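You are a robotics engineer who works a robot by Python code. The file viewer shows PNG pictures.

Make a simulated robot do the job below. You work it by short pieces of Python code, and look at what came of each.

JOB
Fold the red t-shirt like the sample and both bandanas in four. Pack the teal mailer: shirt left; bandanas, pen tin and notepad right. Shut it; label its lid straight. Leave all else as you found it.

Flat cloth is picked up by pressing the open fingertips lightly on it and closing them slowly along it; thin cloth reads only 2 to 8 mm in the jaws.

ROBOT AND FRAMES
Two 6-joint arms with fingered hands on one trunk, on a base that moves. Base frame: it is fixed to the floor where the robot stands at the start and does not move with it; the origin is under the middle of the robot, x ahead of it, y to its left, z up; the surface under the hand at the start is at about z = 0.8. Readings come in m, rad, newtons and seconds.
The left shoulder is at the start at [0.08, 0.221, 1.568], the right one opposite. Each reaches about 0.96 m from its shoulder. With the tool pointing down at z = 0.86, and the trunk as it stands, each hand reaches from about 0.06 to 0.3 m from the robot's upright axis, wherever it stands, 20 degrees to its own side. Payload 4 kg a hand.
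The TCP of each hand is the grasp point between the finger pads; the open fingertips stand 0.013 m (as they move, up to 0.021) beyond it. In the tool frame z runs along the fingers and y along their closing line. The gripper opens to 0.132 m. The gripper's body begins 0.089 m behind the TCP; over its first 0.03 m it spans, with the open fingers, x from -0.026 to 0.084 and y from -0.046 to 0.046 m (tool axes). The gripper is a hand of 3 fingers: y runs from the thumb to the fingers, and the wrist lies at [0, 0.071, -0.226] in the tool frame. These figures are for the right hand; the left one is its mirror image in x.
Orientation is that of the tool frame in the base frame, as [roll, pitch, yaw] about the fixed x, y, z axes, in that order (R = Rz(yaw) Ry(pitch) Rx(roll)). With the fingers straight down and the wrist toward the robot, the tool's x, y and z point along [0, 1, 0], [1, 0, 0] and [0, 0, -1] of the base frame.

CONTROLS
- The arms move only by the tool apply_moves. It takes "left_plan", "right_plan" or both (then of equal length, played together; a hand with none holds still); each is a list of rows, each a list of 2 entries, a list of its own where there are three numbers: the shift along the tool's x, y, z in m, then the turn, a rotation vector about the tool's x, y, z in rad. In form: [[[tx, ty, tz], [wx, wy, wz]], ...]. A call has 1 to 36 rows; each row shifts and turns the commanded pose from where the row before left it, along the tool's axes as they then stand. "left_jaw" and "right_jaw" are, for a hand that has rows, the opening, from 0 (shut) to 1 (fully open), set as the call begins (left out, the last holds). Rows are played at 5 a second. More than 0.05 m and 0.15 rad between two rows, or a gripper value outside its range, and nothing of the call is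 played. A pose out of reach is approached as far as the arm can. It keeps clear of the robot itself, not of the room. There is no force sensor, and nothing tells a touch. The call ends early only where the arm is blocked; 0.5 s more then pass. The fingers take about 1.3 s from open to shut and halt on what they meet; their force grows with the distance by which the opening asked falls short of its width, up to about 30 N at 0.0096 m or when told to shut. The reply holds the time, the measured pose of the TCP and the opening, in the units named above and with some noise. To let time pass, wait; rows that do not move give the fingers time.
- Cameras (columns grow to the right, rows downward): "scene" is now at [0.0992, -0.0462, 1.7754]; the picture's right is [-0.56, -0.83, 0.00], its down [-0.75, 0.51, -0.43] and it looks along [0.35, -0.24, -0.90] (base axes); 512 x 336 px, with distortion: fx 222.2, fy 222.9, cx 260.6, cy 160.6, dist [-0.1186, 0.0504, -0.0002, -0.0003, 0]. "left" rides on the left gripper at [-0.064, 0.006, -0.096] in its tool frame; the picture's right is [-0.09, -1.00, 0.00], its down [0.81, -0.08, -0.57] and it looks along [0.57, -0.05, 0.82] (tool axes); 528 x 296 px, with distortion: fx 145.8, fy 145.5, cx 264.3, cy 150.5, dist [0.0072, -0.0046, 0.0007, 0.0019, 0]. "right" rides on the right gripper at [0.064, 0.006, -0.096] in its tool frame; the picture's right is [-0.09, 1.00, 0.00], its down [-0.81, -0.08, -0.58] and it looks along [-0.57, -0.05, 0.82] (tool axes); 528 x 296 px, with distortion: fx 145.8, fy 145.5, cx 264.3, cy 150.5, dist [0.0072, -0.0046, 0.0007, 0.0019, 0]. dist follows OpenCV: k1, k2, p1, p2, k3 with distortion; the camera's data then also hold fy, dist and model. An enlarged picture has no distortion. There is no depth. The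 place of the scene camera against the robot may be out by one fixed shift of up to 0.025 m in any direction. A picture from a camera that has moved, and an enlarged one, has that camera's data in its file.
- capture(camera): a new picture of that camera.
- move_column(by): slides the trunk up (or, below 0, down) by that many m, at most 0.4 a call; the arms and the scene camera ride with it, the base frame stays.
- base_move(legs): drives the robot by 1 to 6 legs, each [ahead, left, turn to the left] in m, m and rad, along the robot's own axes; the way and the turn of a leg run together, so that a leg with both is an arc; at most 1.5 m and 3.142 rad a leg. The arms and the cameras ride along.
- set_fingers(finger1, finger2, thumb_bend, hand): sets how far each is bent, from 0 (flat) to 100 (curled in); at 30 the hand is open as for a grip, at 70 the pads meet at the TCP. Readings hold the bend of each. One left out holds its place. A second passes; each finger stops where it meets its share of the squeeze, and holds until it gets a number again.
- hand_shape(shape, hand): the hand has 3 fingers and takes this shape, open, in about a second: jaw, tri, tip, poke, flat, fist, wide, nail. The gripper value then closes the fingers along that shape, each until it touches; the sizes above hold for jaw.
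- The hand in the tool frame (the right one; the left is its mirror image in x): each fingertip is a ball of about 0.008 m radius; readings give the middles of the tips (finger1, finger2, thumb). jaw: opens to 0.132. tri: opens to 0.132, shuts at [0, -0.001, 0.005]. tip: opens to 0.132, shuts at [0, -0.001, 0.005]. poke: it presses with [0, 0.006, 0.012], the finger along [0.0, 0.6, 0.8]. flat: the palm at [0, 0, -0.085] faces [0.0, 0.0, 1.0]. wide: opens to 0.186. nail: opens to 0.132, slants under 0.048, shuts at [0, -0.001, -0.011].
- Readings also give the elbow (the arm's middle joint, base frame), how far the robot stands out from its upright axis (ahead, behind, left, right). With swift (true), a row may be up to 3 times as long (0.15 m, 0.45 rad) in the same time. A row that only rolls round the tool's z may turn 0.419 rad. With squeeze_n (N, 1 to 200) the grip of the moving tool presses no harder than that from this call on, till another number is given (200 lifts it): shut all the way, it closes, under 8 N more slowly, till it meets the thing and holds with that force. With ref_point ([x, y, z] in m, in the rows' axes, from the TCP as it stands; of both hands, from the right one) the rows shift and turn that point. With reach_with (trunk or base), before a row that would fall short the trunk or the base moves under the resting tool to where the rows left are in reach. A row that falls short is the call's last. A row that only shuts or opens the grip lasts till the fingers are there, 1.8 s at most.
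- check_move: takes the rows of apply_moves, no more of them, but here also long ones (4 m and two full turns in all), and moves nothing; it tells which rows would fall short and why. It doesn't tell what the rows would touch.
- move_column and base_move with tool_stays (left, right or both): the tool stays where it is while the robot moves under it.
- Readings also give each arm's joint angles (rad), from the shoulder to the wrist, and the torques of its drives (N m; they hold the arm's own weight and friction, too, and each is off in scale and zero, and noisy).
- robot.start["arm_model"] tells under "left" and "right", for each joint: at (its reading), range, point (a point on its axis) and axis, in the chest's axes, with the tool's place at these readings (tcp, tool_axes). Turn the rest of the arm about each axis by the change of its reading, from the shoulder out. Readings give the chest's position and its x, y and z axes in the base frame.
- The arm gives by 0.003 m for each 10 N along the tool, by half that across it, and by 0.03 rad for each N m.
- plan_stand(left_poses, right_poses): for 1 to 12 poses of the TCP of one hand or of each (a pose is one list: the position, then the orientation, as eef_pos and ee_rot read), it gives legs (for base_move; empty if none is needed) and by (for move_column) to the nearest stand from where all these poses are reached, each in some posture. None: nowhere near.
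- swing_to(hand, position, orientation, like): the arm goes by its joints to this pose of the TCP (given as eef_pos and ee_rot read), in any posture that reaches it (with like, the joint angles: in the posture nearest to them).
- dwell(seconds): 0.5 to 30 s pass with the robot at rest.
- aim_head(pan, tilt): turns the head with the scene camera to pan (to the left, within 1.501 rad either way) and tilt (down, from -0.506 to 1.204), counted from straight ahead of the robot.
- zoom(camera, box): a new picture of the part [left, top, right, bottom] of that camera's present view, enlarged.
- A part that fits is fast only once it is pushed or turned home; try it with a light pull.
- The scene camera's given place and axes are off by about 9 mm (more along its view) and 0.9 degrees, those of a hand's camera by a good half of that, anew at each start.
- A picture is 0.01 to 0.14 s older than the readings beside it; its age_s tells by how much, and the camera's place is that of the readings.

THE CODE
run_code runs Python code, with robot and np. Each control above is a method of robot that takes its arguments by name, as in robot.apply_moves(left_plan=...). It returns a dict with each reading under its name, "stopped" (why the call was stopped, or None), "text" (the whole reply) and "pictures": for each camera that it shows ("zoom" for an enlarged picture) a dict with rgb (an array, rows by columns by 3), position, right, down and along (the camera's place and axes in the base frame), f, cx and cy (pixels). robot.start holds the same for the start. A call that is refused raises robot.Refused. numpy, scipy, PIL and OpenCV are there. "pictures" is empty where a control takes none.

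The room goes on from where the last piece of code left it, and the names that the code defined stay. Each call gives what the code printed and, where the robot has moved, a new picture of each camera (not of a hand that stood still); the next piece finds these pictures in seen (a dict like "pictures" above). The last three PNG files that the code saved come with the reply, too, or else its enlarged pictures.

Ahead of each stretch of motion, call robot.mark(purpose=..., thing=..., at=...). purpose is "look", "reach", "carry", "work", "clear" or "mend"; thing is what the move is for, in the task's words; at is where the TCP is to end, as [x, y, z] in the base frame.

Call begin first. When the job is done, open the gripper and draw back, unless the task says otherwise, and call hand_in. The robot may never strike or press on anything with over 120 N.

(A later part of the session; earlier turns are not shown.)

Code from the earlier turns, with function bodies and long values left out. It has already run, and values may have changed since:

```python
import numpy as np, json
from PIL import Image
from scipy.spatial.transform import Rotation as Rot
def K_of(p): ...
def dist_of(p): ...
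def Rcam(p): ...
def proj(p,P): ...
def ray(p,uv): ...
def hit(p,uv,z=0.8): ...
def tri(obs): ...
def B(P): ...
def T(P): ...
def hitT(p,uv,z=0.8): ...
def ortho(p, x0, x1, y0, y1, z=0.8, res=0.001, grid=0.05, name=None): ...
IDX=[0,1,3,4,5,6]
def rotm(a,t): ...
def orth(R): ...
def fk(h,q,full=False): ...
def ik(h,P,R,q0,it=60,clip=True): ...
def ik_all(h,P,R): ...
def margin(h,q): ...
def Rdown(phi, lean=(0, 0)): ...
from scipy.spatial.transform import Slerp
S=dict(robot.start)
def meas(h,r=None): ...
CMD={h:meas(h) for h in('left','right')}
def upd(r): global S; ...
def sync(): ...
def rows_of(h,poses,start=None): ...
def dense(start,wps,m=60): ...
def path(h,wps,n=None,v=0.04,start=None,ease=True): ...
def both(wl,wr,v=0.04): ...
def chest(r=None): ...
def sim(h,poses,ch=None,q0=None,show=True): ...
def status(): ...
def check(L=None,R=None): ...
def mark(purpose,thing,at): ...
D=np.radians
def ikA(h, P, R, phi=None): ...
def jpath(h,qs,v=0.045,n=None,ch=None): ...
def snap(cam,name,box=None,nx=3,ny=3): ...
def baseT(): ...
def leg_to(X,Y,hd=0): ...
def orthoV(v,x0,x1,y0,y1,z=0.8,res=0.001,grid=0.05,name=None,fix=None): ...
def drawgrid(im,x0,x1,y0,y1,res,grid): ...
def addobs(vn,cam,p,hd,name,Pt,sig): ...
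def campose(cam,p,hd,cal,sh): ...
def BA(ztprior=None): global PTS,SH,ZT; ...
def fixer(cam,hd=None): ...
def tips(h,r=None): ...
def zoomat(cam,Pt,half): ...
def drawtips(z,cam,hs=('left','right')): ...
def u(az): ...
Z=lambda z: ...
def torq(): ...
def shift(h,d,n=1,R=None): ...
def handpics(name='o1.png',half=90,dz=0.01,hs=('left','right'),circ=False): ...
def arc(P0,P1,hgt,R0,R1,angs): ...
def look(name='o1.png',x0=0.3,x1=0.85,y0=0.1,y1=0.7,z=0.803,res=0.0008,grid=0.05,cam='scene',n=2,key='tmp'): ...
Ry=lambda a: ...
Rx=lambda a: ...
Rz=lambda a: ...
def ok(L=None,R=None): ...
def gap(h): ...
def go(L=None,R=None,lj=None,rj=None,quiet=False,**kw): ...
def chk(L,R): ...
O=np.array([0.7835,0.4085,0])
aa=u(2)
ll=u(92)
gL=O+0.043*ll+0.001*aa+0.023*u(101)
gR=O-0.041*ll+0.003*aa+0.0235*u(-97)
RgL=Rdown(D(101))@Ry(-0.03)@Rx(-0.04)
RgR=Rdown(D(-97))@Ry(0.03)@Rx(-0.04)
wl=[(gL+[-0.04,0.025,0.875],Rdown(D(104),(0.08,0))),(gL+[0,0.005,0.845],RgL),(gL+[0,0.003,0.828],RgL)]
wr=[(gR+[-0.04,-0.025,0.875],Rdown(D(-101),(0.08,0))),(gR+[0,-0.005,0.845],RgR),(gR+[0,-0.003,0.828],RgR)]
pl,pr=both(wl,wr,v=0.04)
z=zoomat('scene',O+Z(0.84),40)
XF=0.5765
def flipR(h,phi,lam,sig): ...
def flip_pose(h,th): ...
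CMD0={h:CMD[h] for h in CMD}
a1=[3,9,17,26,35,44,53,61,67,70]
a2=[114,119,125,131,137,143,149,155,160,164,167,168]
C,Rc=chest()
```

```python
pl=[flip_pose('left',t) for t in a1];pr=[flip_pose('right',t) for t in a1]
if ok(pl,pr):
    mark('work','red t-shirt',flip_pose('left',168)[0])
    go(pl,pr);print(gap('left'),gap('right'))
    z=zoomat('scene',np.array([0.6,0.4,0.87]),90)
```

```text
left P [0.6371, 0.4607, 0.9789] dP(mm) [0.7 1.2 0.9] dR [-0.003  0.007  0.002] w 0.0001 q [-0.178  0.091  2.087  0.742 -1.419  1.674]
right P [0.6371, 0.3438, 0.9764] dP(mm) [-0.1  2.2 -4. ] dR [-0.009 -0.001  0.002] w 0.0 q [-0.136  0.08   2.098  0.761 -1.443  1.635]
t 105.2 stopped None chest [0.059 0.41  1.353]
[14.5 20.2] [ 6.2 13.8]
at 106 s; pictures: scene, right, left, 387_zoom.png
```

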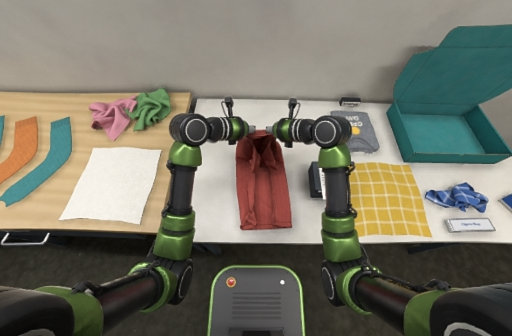

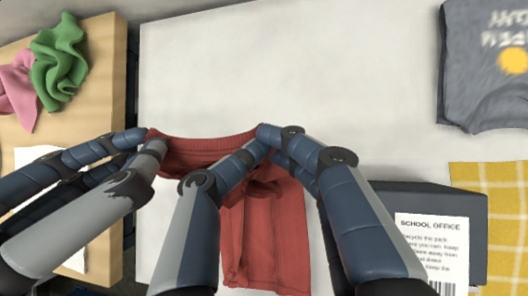

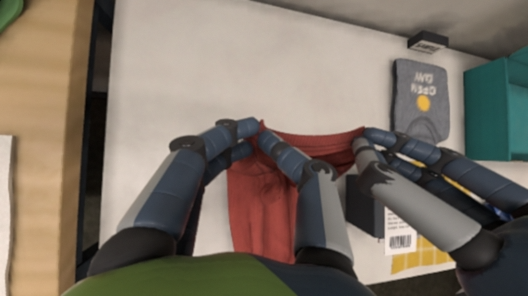

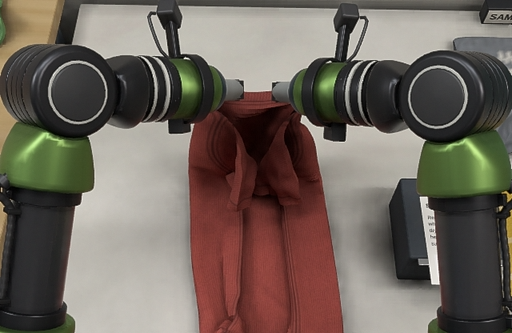

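```python
def drive(dX,dY,dh=None,**kw):
    x,y,h0=baseT();before={h:meas(h) for h in CMD};off={h:CMD[h][0]-before[h][0] for h in CMD}
    lg=leg_to(x+dX,y+dY,0 if dh is None else dh)
    if dh is None and abs(lg[2])<0.008:lg[2]=0.0
    r=upd(robot.base_move(legs=[lg],**kw))
    for h in CMD:P,R=meas(h);CMD[h]=(P+off[h],R)
    print('base',np.round(baseT(),4),r['stopped'])
drive(-0.125,-0.01)
status()
pl=[flip_pose('left',t) for t in a2];pr=[flip_pose('right',t) for t in a2]
if ok(pl,pr):
    go(pl,pr);print(gap('left'),gap('right'))
    a=look(x0=0.30,x1=0.66,y0=0.22,y1=0.56,z=0.812,res=0.0006,grid=0.02)
    handpics('o2.png',half=130)
```

```text
base [-0.068  0.401  0.   ] None
left P [0.516, 0.4509, 0.9782] dP(mm) [0.7 1.2 0.9] dR [0. 0. 0.] w 0.0001 q [-0.176  0.091  2.086  0.742 -1.414  1.667]
right P [0.5151, 0.3336, 0.9769] dP(mm) [-0.1  2.2 -4. ] dR [0. 0. 0.] w 0.0 q [-0.134  0.08   2.098  0.763 -1.443  1.635]
t 108.0 stopped None chest [-0.062  0.4    1.353]
left P [0.3957, 0.4444, 0.8515] dP(mm) [-0.7  2.4 -0.3] dR [ 0.002  0.004 -0.004] w 0.0001 q [-0.401 -0.478  1.866  1.447 -0.461  0.068]
right P [0.3945, 0.3254, 0.8473] dP(mm) [-1.9  1.4 -4.5] dR [ 0.    -0.    -0.004] w 0.0 q [-0.248 -0.506  1.864  1.503 -0.597 -0.028]
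t 111.2 stopped None chest [-0.065  0.4    1.352]
[14.3 20. ] [ 6.2 13.8]
at 111 s; pictures: scene, right, left, o1.png, o2.png
```

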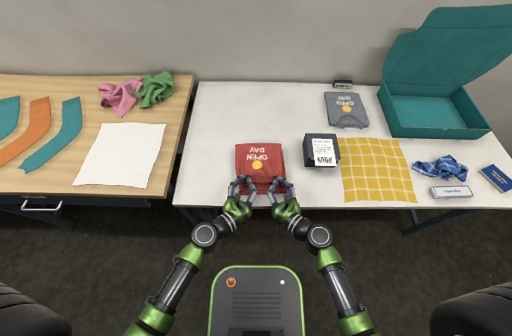

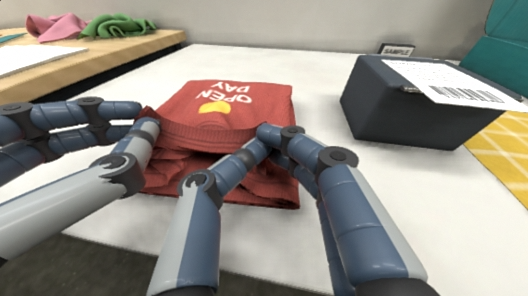

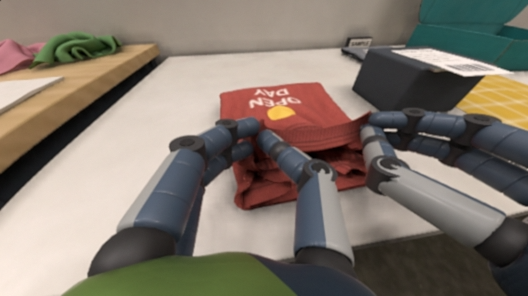

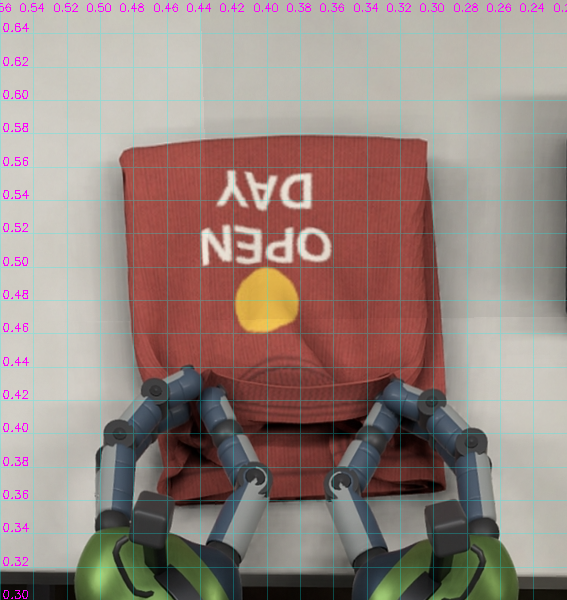

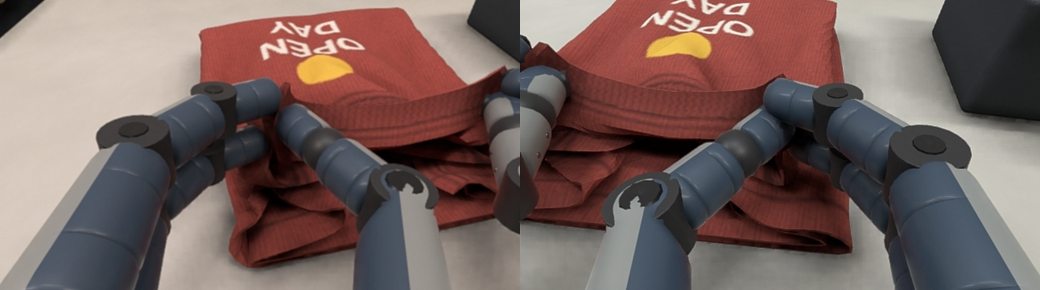

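```python
RL,RR=flipR('left',82,1.62,0.15),flipR('right',82,1.62,0.15)
PL=np.array([0.390,0.442,0.851]);PR=np.array([0.391,0.324,0.854])
pl=path('left',[(PL,RL)],n=2,ease=False);pr=path('right',[(PR,RR)],n=2,ease=False)
sim('left',pl);sim('right',pr)
pl2=[(PL+d,RL) for d in np.array([[-0.004,0.003,0],[-0.014,0.008,0.002],[-0.03,0.014,0.008],[-0.045,0.022,0.022]])]
pr2=[(PR+d,RR) for d in np.array([[-0.004,-0.003,0],[-0.014,-0.008,0.002],[-0.03,-0.014,0.008],[-0.045,-0.022,0.022]])]
if ok(pl+pl2,pr+pr2):
    go(pl,pr,quiet=True);print(gap('left'),gap('right'))
    mark('clear','red t-shirt',pl2[-1][0])
    go(pl2,pr2,lj=0.024/0.132,rj=0.024/0.132)
    a=look(x0=0.30,x1=0.66,y0=0.22,y1=0.56,z=0.812,res=0.0006,grid=0.02)
    handpics('o2.png',half=130)
```

```text
left n 2 err 0.0000 margin 0.69 q_end [-0.442 -0.447  1.684  2.134 -0.477 -0.786]
right n 2 err 0.0000 margin 0.66 q_end [-0.234 -0.478  1.71   1.938 -0.656 -0.633]
[14.3 20. ] [ 6.2 13.8]
left P [0.3466, 0.4652, 0.8747] dP(mm) [1.6 1.2 1.7] dR [-0.003 -0.001  0.   ] w 0.0229 q [-0.424 -0.599  1.833  2.126 -0.497 -0.782]
right P [0.3455, 0.3014, 0.8717] dP(mm) [-0.5 -0.6 -4.3] dR [ 0.001 -0.003 -0.004] w 0.0242 q [-0.166 -0.62   1.827  1.922 -0.721 -0.642]
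t 114.8 stopped None chest [-0.065  0.401  1.352]
at 115 s; pictures: scene, right, left, o1.png, o2.png
```

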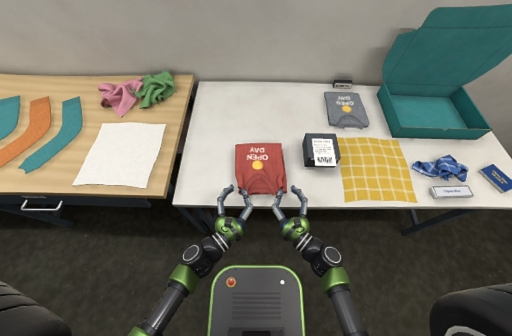

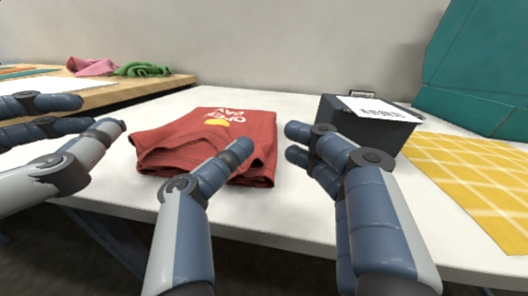

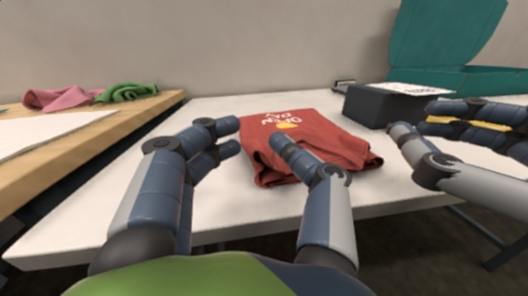

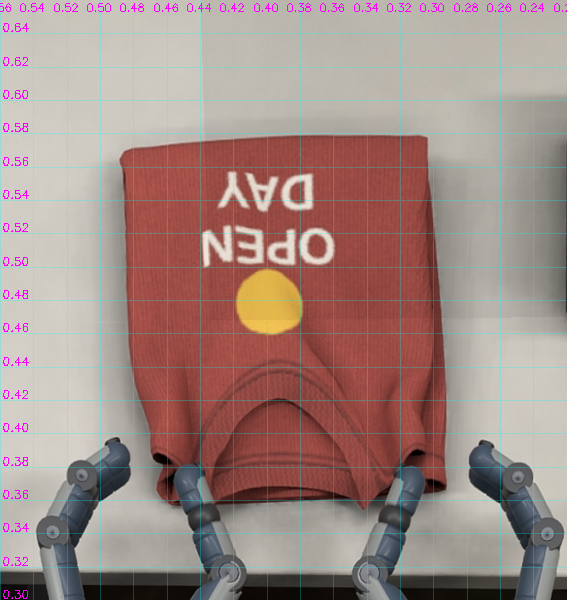

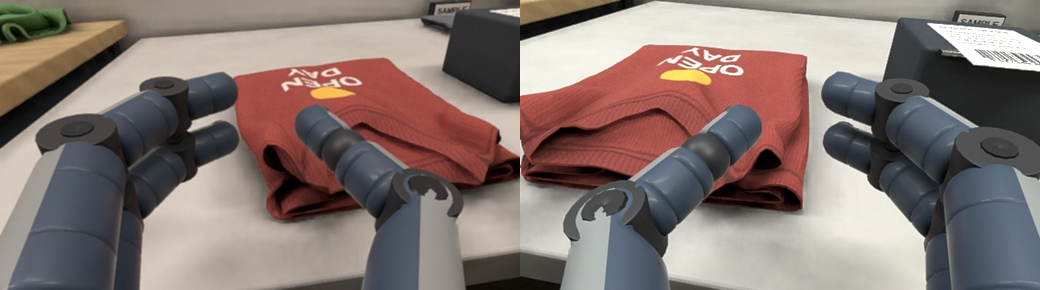

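```python
wl=[([0.39,0.51,0.93],flipR('left',85,1.15,0.15)),([0.50,0.58,0.975],flipR('left',95,0.5,0.05))]
wr=[([0.36,0.27,0.93],flipR('right',85,1.15,0.15)),([0.38,0.23,0.975],flipR('right',98,0.55,0.05))]
pl,pr=both(wl,wr,v=0.045)
sim('left',pl);sim('right',pr)
if ok(pl,pr):
    mark('reach','yellow bandana',[0.55,0.13,0.975])
    go(pl,pr,lj=0.034/0.132,rj=0.034/0.132,quiet=True)
    x,y,_=baseT();drive(-0.02-x,-0.05-y);status()
    a=look(x0=0.28,x1=0.70,y0=-0.30,y1=0.20,z=0.801,res=0.0006,grid=0.02)
```

```text
left n 10 err 0.0000 margin 0.26 q_end [ 0.1    0.13   2.102  0.802 -1.691  1.691]
right n 10 err 0.0000 margin 0.10 q_end [ 0.135 -0.224  2.454  0.821 -1.638  1.678]
base [-0.017 -0.052 -0.001] None
left P [0.5479, 0.1308, 0.9743] dP(mm) [-0.2  2.5 -0.7] dR [0. 0. 0.] w 0.0322 q [ 0.113  0.117  2.121  0.812 -1.7    1.684]
right P [0.4282, -0.2208, 0.9708] dP(mm) [-0.2  1.  -4.7] dR [0. 0. 0.] w 0.0341 q [ 0.124 -0.251  2.463  0.812 -1.614  1.669]
t 120.9 stopped None chest [-0.016 -0.051  1.354]
at 121 s; pictures: scene, right, left, o1.png
```

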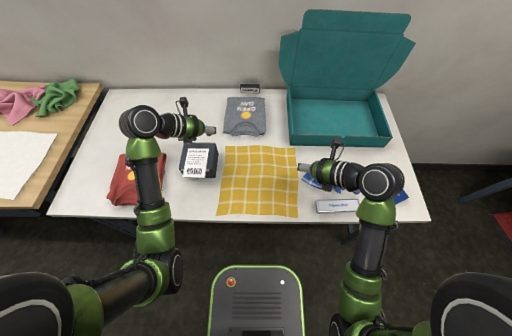

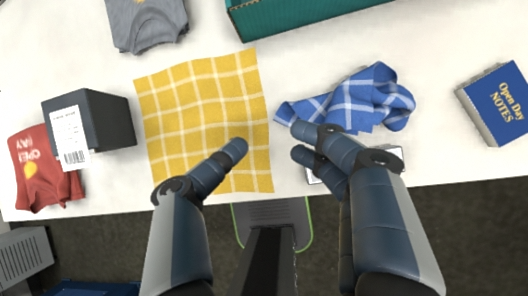

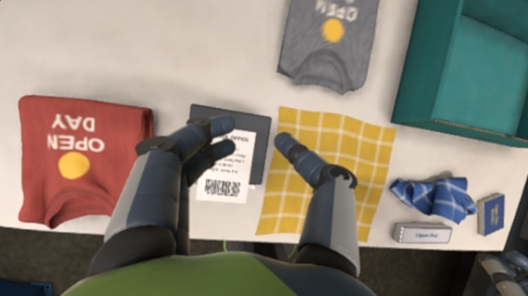

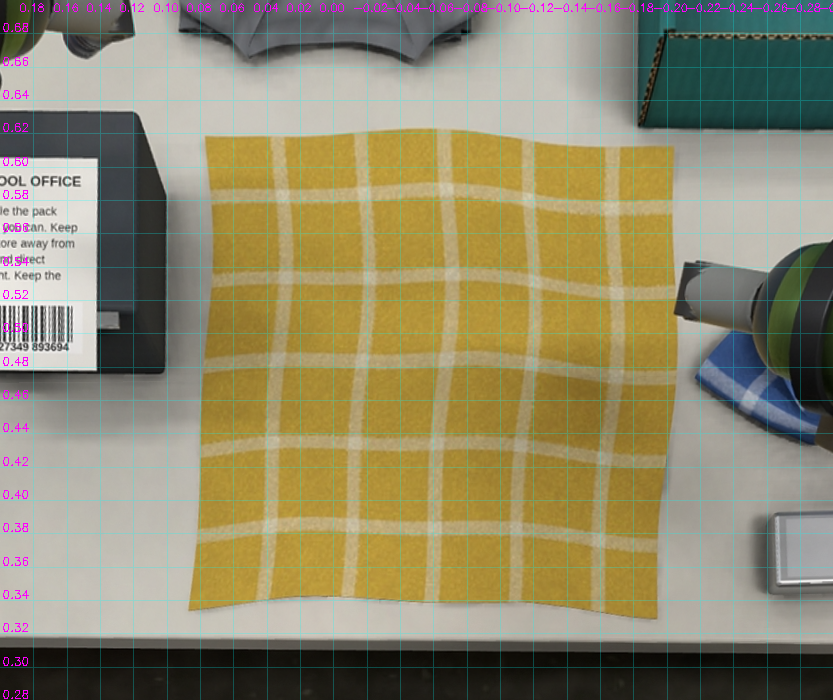

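```python
sync()
gL=np.array([0.606,-0.063,0]);gR=np.array([0.356,-0.055,0])
RgL=Rdown(D(92))@Rx(-0.02);RgR=Rdown(D(-88))@Rx(-0.02)
wl=[([0.585,0.0,0.925],Rdown(D(93),(0.2,0))),(gL+[0,0.003,0.855],RgL),(gL+Z(0.825),RgL)]
wr=[([0.38,-0.11,0.91],Rdown(D(-92),(0.2,0))),(gR+[0,-0.003,0.85],RgR),(gR+Z(0.825),RgR)]
pl,pr=both(wl,wr,v=0.04)
pl+=[(gL+Z(0.817),RgL),(gL+Z(0.811),RgL)];pr+=[(gR+Z(0.817),RgR),(gR+Z(0.811),RgR)]
sim('left',pl);sim('right',pr)
if ok(pl,pr):
    mark('reach','yellow bandana',pl[-1][0])
    go(pl,pr,lj=0.034/0.132,rj=0.034/0.132);print(tips('left'),tips('right'))
    handpics(half=80)
```

```text
left n 11 err 0.0000 margin 0.31 q_end [-0.3    0.54   1.098  0.64  -1.42   1.878]
right n 11 err 0.0000 margin 0.12 q_end [-0.464 -0.114  1.971  0.611 -1.54   2.082]
left P [0.6052, -0.0661, 0.8151] dP(mm) [-0.8 -3.1  4.1] dR [-0.008 -0.004 -0.001] w 0.0324 q [-0.298  0.522  1.143  0.648 -1.435  1.887]
right P [0.3562, -0.0567, 0.8151] dP(mm) [ 0.2 -1.7  4.1] dR [ 0.007 -0.004  0.005] w 0.0348 q [-0.473 -0.12   1.991  0.609 -1.543  2.091]
t 123.4 stopped None chest [-0.017 -0.053  1.354]
[[ 0.617 -0.041  0.81 ]
 [ 0.592 -0.042  0.81 ]
 [ 0.607 -0.091  0.81 ]] [[ 0.369 -0.082  0.81 ]
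 [ 0.346 -0.083  0.81 ]
 [ 0.356 -0.032  0.811]]
at 123 s; pictures: scene, right, left, o1.png
```

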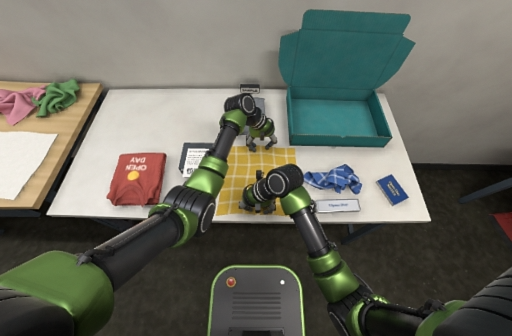

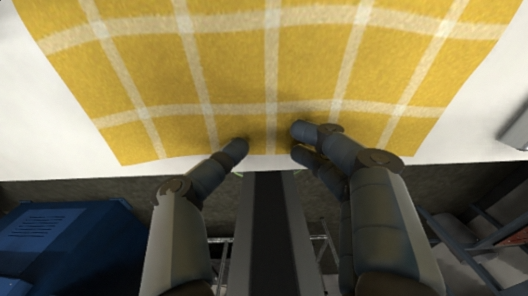

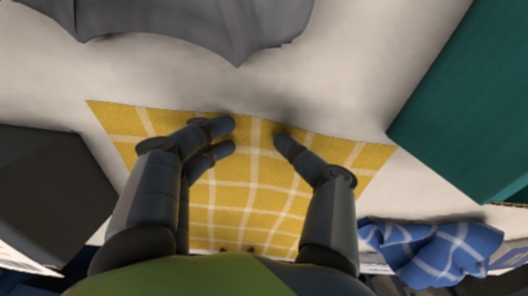

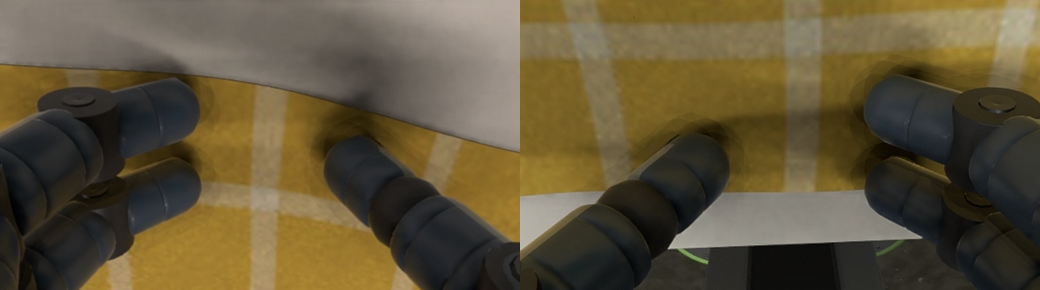

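```python
go(shift('left',Z(0.001),3),shift('right',Z(0.001),3),lj=0,rj=0,squeeze_n=7.5,quiet=True);print(gap('left'),gap('right'))
go(shift('left',[0,0,0]),shift('right',[0,0,0]),lj=0,rj=0,squeeze_n=18);print(gap('left'),gap('right'))
handpics(half=70)
```

```text
[24.  23.3] [26.6 27.3]
left P [0.6061, -0.0686, 0.8145] dP(mm) [ 0.1 -5.6  2.5] dR [-0.003 -0.001 -0.002] w 0.0 q [-0.298  0.524  1.141  0.646 -1.436  1.888]
right P [0.3576, -0.058, 0.8152] dP(mm) [ 1.6 -3.   3.2] dR [ 0.003 -0.006  0.002] w 0.0 q [-0.473 -0.119  1.993  0.604 -1.546  2.093]
t 125.5 stopped None chest [-0.016 -0.055  1.353]
[11.7 13.1] [14.5 13.9]
at 126 s; pictures: scene, right, left, o1.png
```

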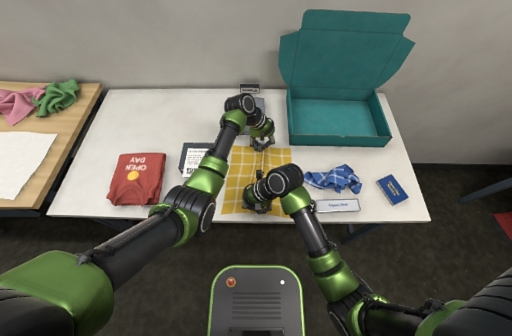

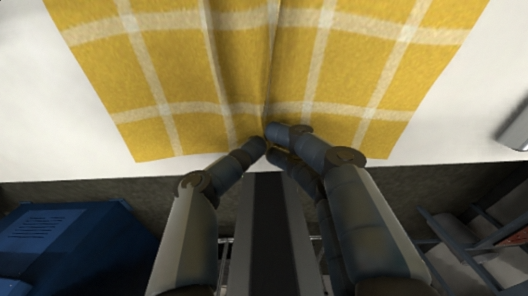

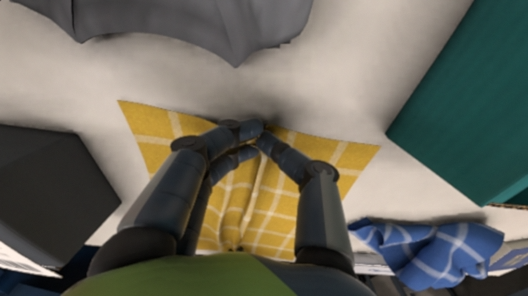

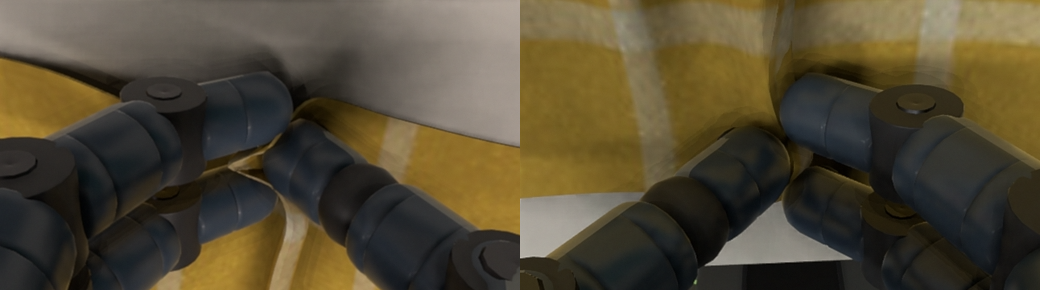

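```python
XL,XR=0.606,0.355
wl=[([XL,-0.05,0.86],Rdown(D(92),(0.04,0))),([XL,0.02,0.932],Rdown(D(92),(0.12,0))),([XL,0.082,0.952],Rdown(D(92),(0.14,0)))]
wr=[([XR,-0.045,0.86],Rdown(D(-88),(0.03,0))),([XR,0.022,0.932],Rdown(D(-89),(0.06,0))),([XR,0.082,0.952],Rdown(D(-90),(0.06,0)))]
pl,pr=both(wl,wr,v=0.03)
sim('left',pl);sim('right',pr)
if ok(pl,pr):
    mark('work','yellow bandana',pl[-1][0])
    go(pl,pr);print(gap('left'),gap('right'))
    z=zoomat('scene',np.array([0.48,0.07,0.87]),70)
```

```text
left n 9 err 0.0000 margin 0.18 q_end [-0.031  0.454  1.651  0.721 -1.832  1.878]
right n 9 err 0.0000 margin 0.32 q_end [-0.79   0.194  2.052  0.436 -1.667  2.514]
right hand would fall short: row 8, 9 (row 8: the arm would meet the other arm; short by 0.02 m and 0.0 rad; no clear posture reaches the last pose from here; it does with the base 0.0 m ahead and 0.1 to the left; with reach_with the robot looks for a place from which the rows are in reach)
left fingertips at the last pose, as now bent (base frame): [[0.555, -0.281, 0.95], [0.536, -0.266, 0.946], [0.539, -0.283, 0.95]]
right fingertips at the last pose, as now bent (base frame): [[0.345, -0.145, 0.946], [0.326, -0.129, 0.945], [0.343, -0.125, 0.947]]
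at 126 s; pictures: scene
```

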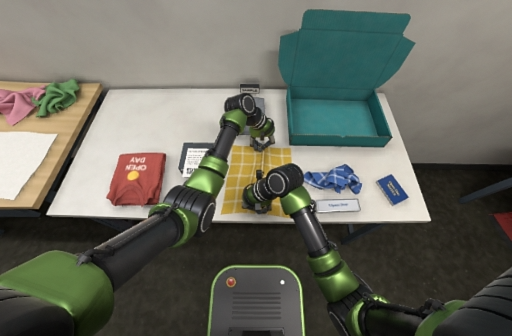

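```python
wr=[([XR,-0.045,0.86],Rdown(D(-88),(0.02,0.12))),([XR,0.022,0.932],Rdown(D(-89),(0.04,0.35))),([XR,0.082,0.952],Rdown(D(-90),(0.04,0.5)))]
pl,pr=both(wl,wr,v=0.03)
lay=[(0.066,0.93),(0.03,0.896),(-0.02,0.860),(-0.072,0.829)]
wl2=[([XL-0.001*i,y,z],Rdown(D(92),(0.14+0.02*i,l))) for i,((y,z),l) in enumerate(zip(lay,(0.1,0.28,0.5,0.68)))]
wr2=[([XR,y,z],Rdown(D(-90),(0.04,l))) for (y,z),l in zip(lay,(0.52,0.58,0.65,0.7))]
pl2=path('left',wl2,n=11,start=pl[-1]);pr2=path('right',wr2,n=11,start=pr[-1])
sim('left',pl+pl2);sim('right',pr+pr2)
if ok(pl+pl2,pr+pr2):
    mark('work','yellow bandana',pl[-1][0])
    go(pl,pr);print(gap('left'),gap('right'))
    z=zoomat('scene',np.array([0.48,0.07,0.87]),70)
```

```text
left n 20 err 0.0000 margin 0.18 q_end [-0.583  0.621  0.981 -0.094 -1.419  2.119]
right n 20 err 0.0000 margin 0.39 q_end [-0.007 -0.25   1.857  1.398 -1.551  1.576]
left P [0.6047, 0.0782, 0.9511] dP(mm) [-1.3 -3.8 -0.9] dR [0.001 0.008 0.   ] w 0.0 q [-0.037  0.445  1.672  0.721 -1.84   1.89 ]
right P [0.3535, 0.0811, 0.9526] dP(mm) [-1.5 -0.9  0.6] dR [-0.002 -0.001  0.002] w 0.0 q [-0.583 -0.044  2.147  0.915 -1.292  2.272]
t 128.1 stopped None chest [-0.015 -0.054  1.354]
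[ 8.9 11.8] [9.2 7.4]
at 128 s; pictures: scene, right, left, 446_zoom.png
```

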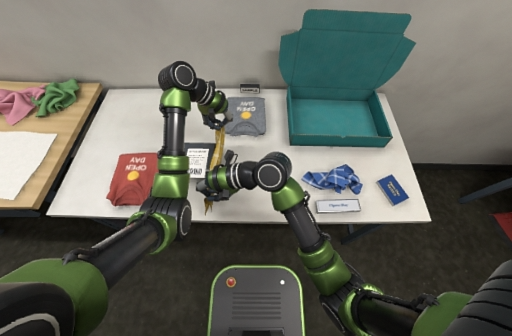

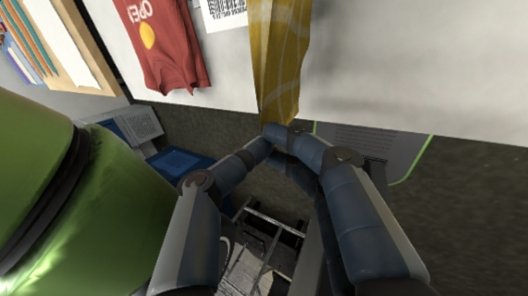

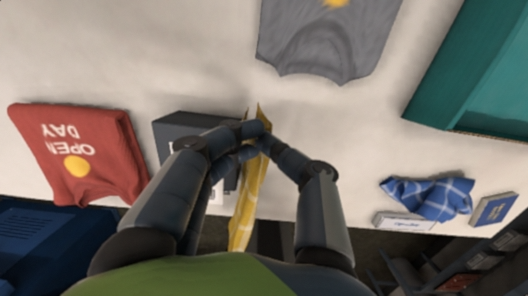

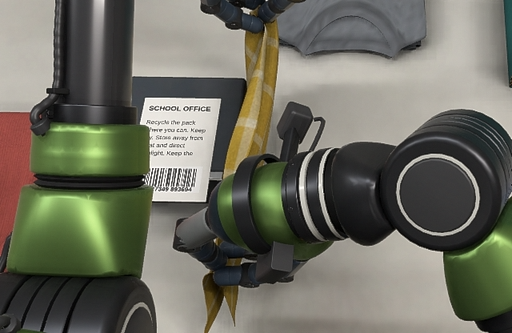

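```python
mark('work','yellow bandana',pl2[-1][0])
go(pl2,pr2);print(gap('left'),gap('right'))
a=look(x0=0.28,x1=0.70,y0=-0.20,y1=0.16,z=0.803,res=0.0006,grid=0.02)
```

```text
left P [0.6024, -0.0745, 0.8274] dP(mm) [-0.6 -2.5 -1.6] dR [0.002 0.005 0.002] w 0.0 q [-0.59   0.607  1.009 -0.096 -1.435  2.122]
right P [0.3543, -0.0747, 0.8281] dP(mm) [-0.7 -2.7 -0.9] dR [-0.001  0.001 -0.003] w 0.0 q [-0.003 -0.264  1.869  1.395 -1.548  1.571]
t 132.1 stopped None chest [-0.014 -0.054  1.353]
[ 8.9 11.8] [8.2 7.4]
at 133 s; pictures: scene, right, left, o1.png
```

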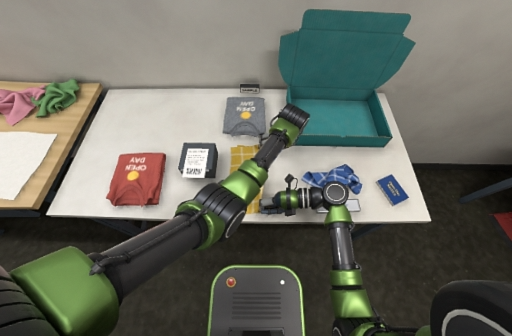

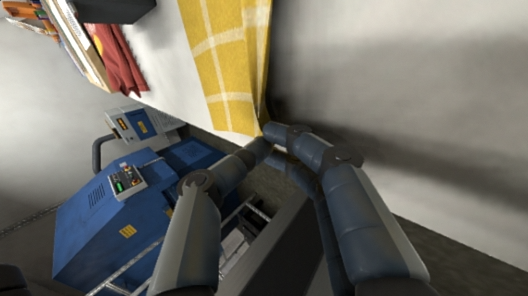

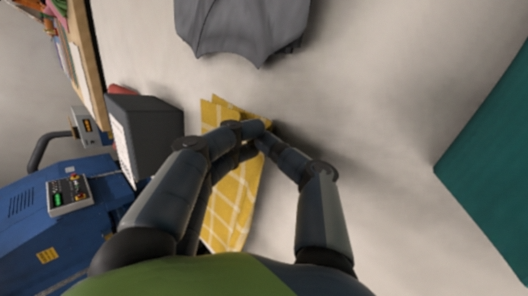

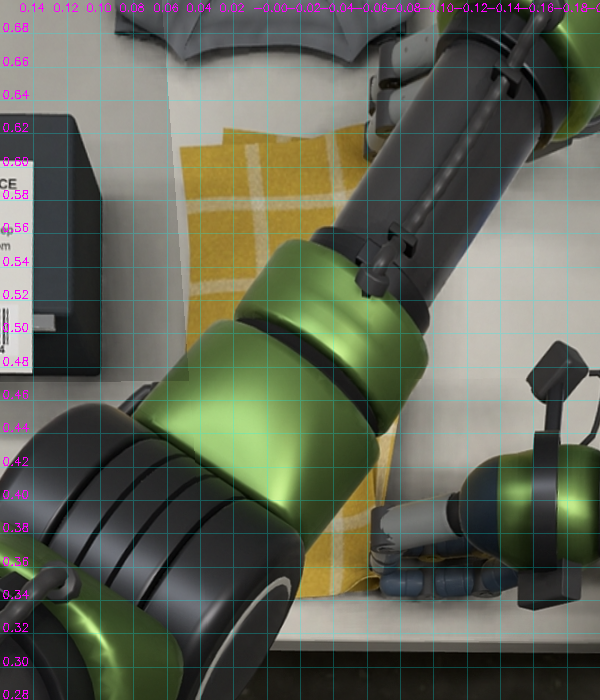

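```python
z=zoomat('left',np.array([0.58,-0.02,0.805]),90)
z=zoomat('right',np.array([0.38,-0.03,0.805]),110)
```

```text
at 137 s; pictures: 457_zoom.png, 459_zoom.png
```

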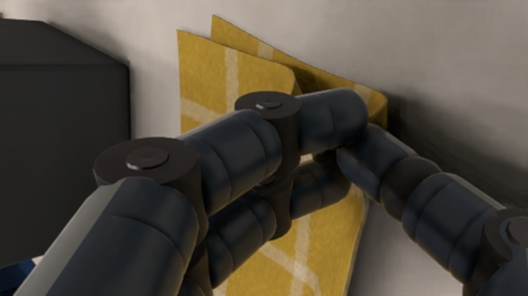

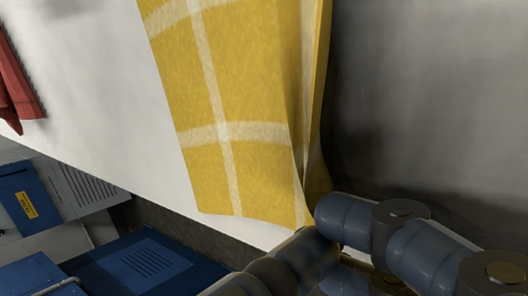

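```python
go(shift('left',[0,-0.027,0.002],3),shift('right',[0,-0.025,0.002],3),quiet=True)
PL,RL=CMD['left'];PR,RR=CMD['right']
wl=[(PL+[0,-0.012,0.014],RL),(PL+[-0.02,-0.005,0.055],Rdown(D(100),(0.2,0.45))),([0.53,0.06,0.93],Rdown(D(135),(0.2,0.0))),([0.50,0.13,0.945],Rdown(D(145),(0.15,-0.1)))]
wr=[(PR+[0,-0.012,0.014],RR),(PR+[0.01,-0.03,0.055],Rdown(D(-98),(0.06,0.55))),([0.42,-0.17,0.92],Rdown(D(-125),(0.1,0.25))),([0.47,-0.19,0.93],Rdown(D(-145),(0.1,0.12)))]
pl,pr=both(wl,wr,v=0.045)
pl=[(PL,RL)]+pl;pr=[(PR,RR)]+pr
sim('left',pl);sim('right',pr)
if ok(pl,pr):
    mark('clear','yellow bandana',pl[-1][0])
    go(pl,pr,lj=0.022/0.132,rj=0.022/0.132)
    a=look(x0=0.28,x1=0.70,y0=-0.20,y1=0.16,z=0.803,res=0.0006,grid=0.02)
```

```text
left n 12 err 0.0000 margin 0.39 q_end [ 0.068  0.036  2.176  0.504 -1.472  2.609]
right n 12 err 0.0000 margin 0.29 q_end [-0.048 -0.031  2.212  0.443 -1.441  2.71 ]
left P [0.4997, 0.1271, 0.9447] dP(mm) [-0.3 -2.9 -0.3] dR [ 0.003 -0.003 -0.001] w 0.0227 q [ 0.065  0.03   2.182  0.504 -1.466  2.608]
right P [0.4689, -0.1911, 0.9298] dP(mm) [-1.1 -1.1 -0.2] dR [-0.001 -0.008 -0.003] w 0.0223 q [-0.051 -0.044  2.227  0.438 -1.433  2.712]
t 142.2 stopped None chest [-0.016 -0.054  1.353]
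at 142 s; pictures: scene, right, left, o1.png
```

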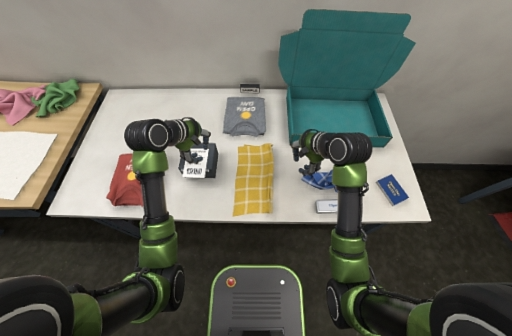

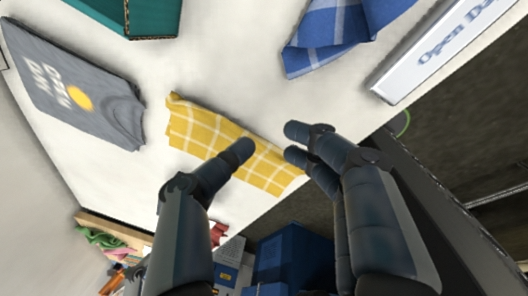

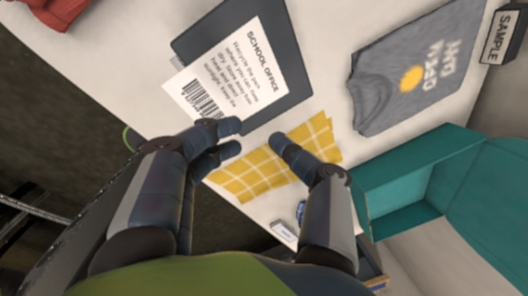

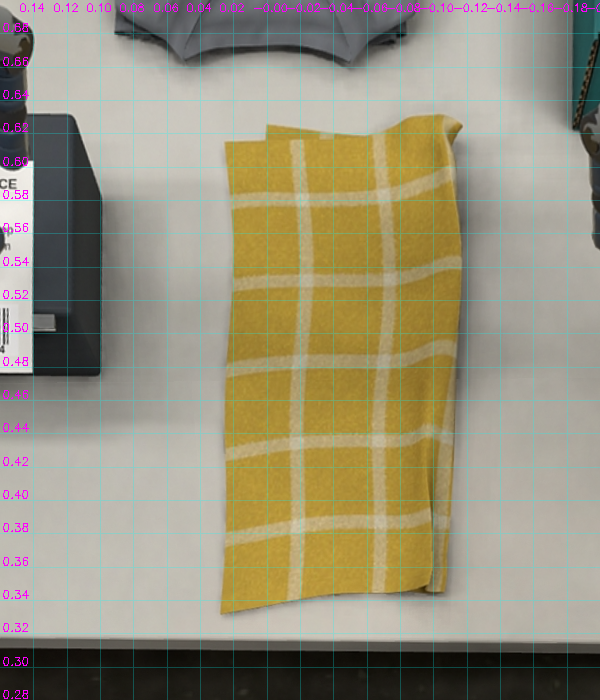

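```python
z=zoomat('scene',np.array([0.36,-0.04,0.80]),32)
z=zoomat('right',np.array([0.48,-0.05,0.80]),85)
z=zoomat('left',np.array([0.48,-0.03,0.80]),75)
```

```text
at 142 s; pictures: 471_zoom.png, 473_zoom.png, 475_zoom.png
```

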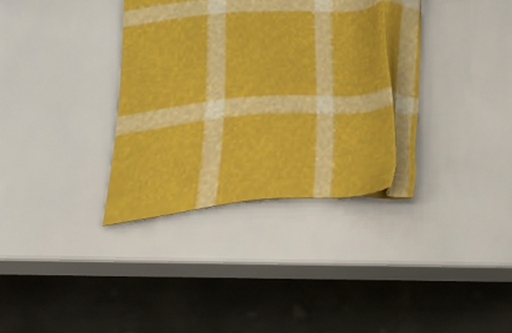

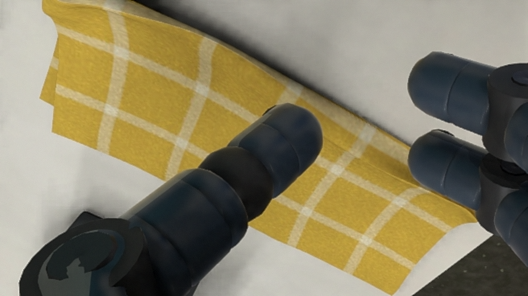

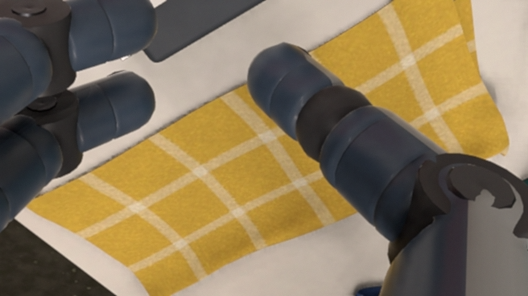

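```python
def Rx2(h,phi,lam=0,sig=0.14):
    # closing nearly along X; splay about the tool's y (wrist outward); lam>0: fingers point forward
    s=1 if h=='left' else -1
    return rotm([0,1,0],-lam)@Rdown(D(s*phi))@Ry(s*sig)@Rx(-0.02)
print(Rx2('left',160)[:,2],Rx2('right',160)[:,2])
gL=np.array([0.479,-0.006,0]);gR=np.array([0.483,-0.092,0])
RgL,RgR=Rx2('left',160),Rx2('right',160)
wl=[([0.482,0.02,0.905],Rx2('left',157,0.05)),(gL+Z(0.85),RgL),(gL+Z(0.826),RgL)]
wr=[([0.48,-0.115,0.895],Rx2('right',157,0.05)),(gR+Z(0.85),RgR),(gR+Z(0.826),RgR)]
pl,pr=both(wl,wr,v=0.04)
pl+=[(gL+Z(0.818),RgL),(gL+Z(0.8115),RgL)];pr+=[(gR+Z(0.818),RgR),(gR+Z(0.8115),RgR)]
ql=sim('left',pl);qr=sim('right',pr)
def ywp(h,Y0,dY):
    W=[(0.475,0.3,0.87,0.0,160),(0.45,0.8,0.935,0.1,156),(0.43,1,0.953,0.12,154)]
    W2=[(0.46,1,0.923,0.08,154),(0.50,1,0.911,-0.05,156),(0.555,1,0.872,-0.3,160),(0.614,1,0.832,-0.52,162)]
    f=lambda W:[([x,Y0+dY*k,z],Rx2(h,ph,lam)) for x,k,z,lam,ph in W]
    return f(W),f(W2)
YL,YR=ywp('left',gL[1],0.045),ywp('right',gR[1],0.045)
l1=path('left',YL[0],n=8,start=pl[-1]);r1=path('right',YR[0],n=8,start=pr[-1])
l2=path('left',YL[1],n=13,start=l1[-1]);r2=path('right',YR[1],n=13,start=r1[-1])
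sim('left',l1+l2,q0=ql[-1]);print(sim('right',r1+r2,q0=qr[-1])[::3,IDX])
print(ok(pl+l1+l2,pr+r1+r2))
```

```text
[-0.067 -0.124 -0.99 ] [-0.067  0.124 -0.99 ]
left n 9 err 0.0519 margin 0.00 q_end [-0.323  0.029  1.818  0.136 -1.172  3.002]
right n 9 err 0.0548 margin 0.00 q_end [-0.332  0.044  1.801  0.132 -1.167  3.002]
left n 21 err 0.0477 margin 0.00 q_end [-0.128  0.756  0.769  0.289 -1.385  3.002]
right n 21 err 0.0747 margin 0.00 q_end [-0.275  0.878  0.537  0.278 -1.238  3.002]
[[-0.337  0.05   1.827  0.126 -1.197  3.002]
 [-0.392  0.076  1.996  0.088 -1.364  3.002]
 [-0.492  0.06   2.188  0.038 -1.464  3.002]
 [-0.479  0.074  2.118  0.063 -1.427  3.002]
 [-0.392  0.252  1.84   0.144 -1.471  3.002]
 [-0.339  0.42   1.512  0.195 -1.48   3.002]
 [-0.293  0.662  1.     0.246 -1.394  3.002]]
left hand would fall short: row 4, 5 (row 4: joint 6 at its end (1 is at the shoulder); short by 0.016 m and 0.052 rad; another posture of the arm reaches the last pose; with reach_with the robot looks for a place from which the rows are in reach)
right hand would fall short: row 4, 5, 11, 12, 15, 23, 25, 27 (row 4: joint 6 at its end (1 is at the shoulder); short by 0.025 m and 0.07 rad; another posture of the arm reaches the last pose; with reach_with the robot looks for a place from which the rows are in reach)
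left fingertips at the last pose, as now bent (base frame): [[0.523, -0.292, 0.835], [0.507, -0.308, 0.841], [0.535, -0.329, 0.819]]
right fingertips at the last pose, as now bent (base frame): [[0.456, -0.391, 0.833], [0.465, -0.37, 0.84], [0.494, -0.389, 0.819]]
False
at 142 s; pictures: scene
```

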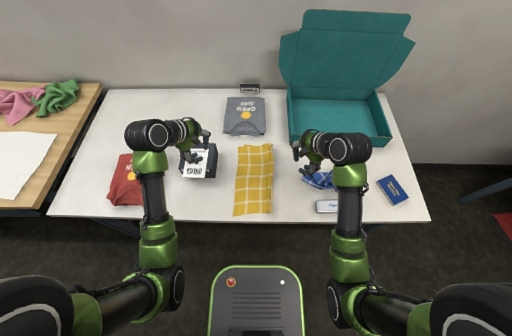

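```python
def Rx2(h,phi,lam=0,sig=0.14,be=0.02):
    s=1 if h=='left' else -1
    return rotm([0,1,0],-lam)@Rdown(D(s*phi))@Ry(s*sig)@Rx(-be)
C,Rc=chest()
def qof(h,P,R,ch=None,q0=None):
    C,Rc=ch or chest();q,e=ik(h,Rc.T@(np.array(P)-C),Rc.T@R,S[h+'_joint angles'] if q0 is None else q0,clip=False);return q[IDX]
for sig in(0.14,0.2,0.26):
    for phi in(148,154):
        print(sig,phi,[round(qof(h,g+Z(0.813),Rx2(h,phi,0,sig,0.08))[5],2) for h,g in(('left',gL),('right',gR))],
          'top',[round(qof(h,[0.43,g[1]+0.045,0.95],Rx2(h,phi,0.0,sig+0.1))[5],2) for h,g in(('left',gL),('right',gR))],
          'end',[round(qof(h,[0.614,g[1]+0.045,0.832],Rx2(h,phi,-0.5,sig))[5],2) for h,g in(('left',gL),('right',gR))])
```

```text
0.14 148 [np.float64(2.92), np.float64(2.93)] top [np.float64(2.99), np.float64(3.17)] end [np.float64(2.8), np.float64(2.88)]
0.14 154 [np.float64(3.04), np.float64(3.05)] top [np.float64(3.07), np.float64(3.26)] end [np.float64(2.91), np.float64(3.01)]
0.2 148 [np.float64(2.91), np.float64(2.92)] top [np.float64(3.0), np.float64(3.18)] end [np.float64(2.79), np.float64(2.82)]
0.2 154 [np.float64(3.02), np.float64(3.03)] top [np.float64(3.08), np.float64(3.27)] end [np.float64(2.91), np.float64(3.0)]
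0.26 148 [np.float64(2.9), np.float64(2.91)] top [np.float64(3.01), np.float64(3.19)] end [np.float64(2.77), np.float64(2.79)]
0.26 154 [np.float64(3.01), np.float64(3.02)] top [np.float64(3.09), np.float64(3.28)] end [np.float64(2.9), np.float64(2.98)]
at 142 s; pictures: none, as the robot has not moved
```

```python
def Rx2(h,phi,lam=0,sig=0.1,be=0.04):
    s=1 if h=='left' else -1
    return rotm([0,1,0],-lam)@Rdown(D(s*phi))@Ry(s*sig)@Rx(-be)
gL=np.array([0.4785,-0.004,0]);gR=np.array([0.4835,-0.089,0])
RgL,RgR=Rx2('left',149),Rx2('right',149)
wl=[([0.482,0.025,0.905],Rx2('left',147,0.05)),(gL+Z(0.85),RgL),(gL+Z(0.826),RgL)]
wr=[([0.48,-0.115,0.895],Rx2('right',147,0.05)),(gR+Z(0.85),RgR),(gR+Z(0.826),RgR)]
pl,pr=both(wl,wr,v=0.04)
pl+=[(gL+Z(0.818),RgL),(gL+Z(0.8125),RgL)];pr+=[(gR+Z(0.818),RgR),(gR+Z(0.8125),RgR)]
sim('left',pl);sim('right',pr)
if ok(pl,pr):
    mark('reach','yellow bandana',pl[-1][0])
    go(pl,pr,lj=0.033/0.132,rj=0.033/0.132);print(tips('left'),tips('right'))
    handpics('o1.png',half=90)
    go(shift('left',[0,-0.005,0.0005],6),shift('right',[0,0.005,0.0005],6),lj=0,rj=0,squeeze_n=7.5,quiet=True);print(gap('left'),gap('right'))
    go(shift('left',[0,0,0]),shift('right',[0,0,0]),lj=0,rj=0,squeeze_n=18);print(gap('left'),gap('right'))
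    handpics('o2.png',half=90)
    a=look('o3.png',x0=0.30,x1=0.66,y0=-0.18,y1=0.10,z=0.803,res=0.0006,grid=0.02)
```

```text
left n 9 err 0.0000 margin 0.04 q_end [-0.313  0.052  1.8    0.23  -1.229  2.939]
right n 9 err 0.0000 margin 0.03 q_end [-0.333  0.073  1.774  0.22  -1.219  2.96 ]
left P [0.479, -0.0053, 0.815] dP(mm) [ 0.5 -1.3  2.5] dR [ 0.001 -0.008 -0.003] w 0.0334 q [-0.318  0.04   1.824  0.225 -1.23   2.941]
right P [0.4847, -0.0898, 0.8158] dP(mm) [ 1.2 -0.8  3.3] dR [-0.001 -0.01   0.002] w 0.0341 q [-0.339  0.065  1.794  0.213 -1.218  2.964]
t 144.6 stopped None chest [-0.016 -0.054  1.354]
[[ 0.463  0.018  0.81 ]
 [ 0.452 -0.003  0.812]
 [ 0.5   -0.019  0.81 ]] [[ 0.47  -0.112  0.81 ]
 [ 0.457 -0.093  0.813]
 [ 0.506 -0.076  0.812]]
[19.2 16.4] [16.7 14.2]
left P [0.4774, -0.0112, 0.8153] dP(mm) [-1.1 -2.2  2.3] dR [ 0.004 -0.007 -0.005] w 0.0 q [-0.33   0.044  1.82   0.22  -1.232  2.953]
right P [0.4838, -0.0844, 0.8158] dP(mm) [ 0.3 -0.4  2.8] dR [-0.002 -0.004  0.001] w 0.0 q [-0.351  0.07   1.791  0.206 -1.223  2.978]
t 147.1 stopped None chest [-0.016 -0.053  1.355]
[11.  10.1] [13.4 11.1]
at 147 s; pictures: scene, right, left, o1.png, o2.png, o3.png
```

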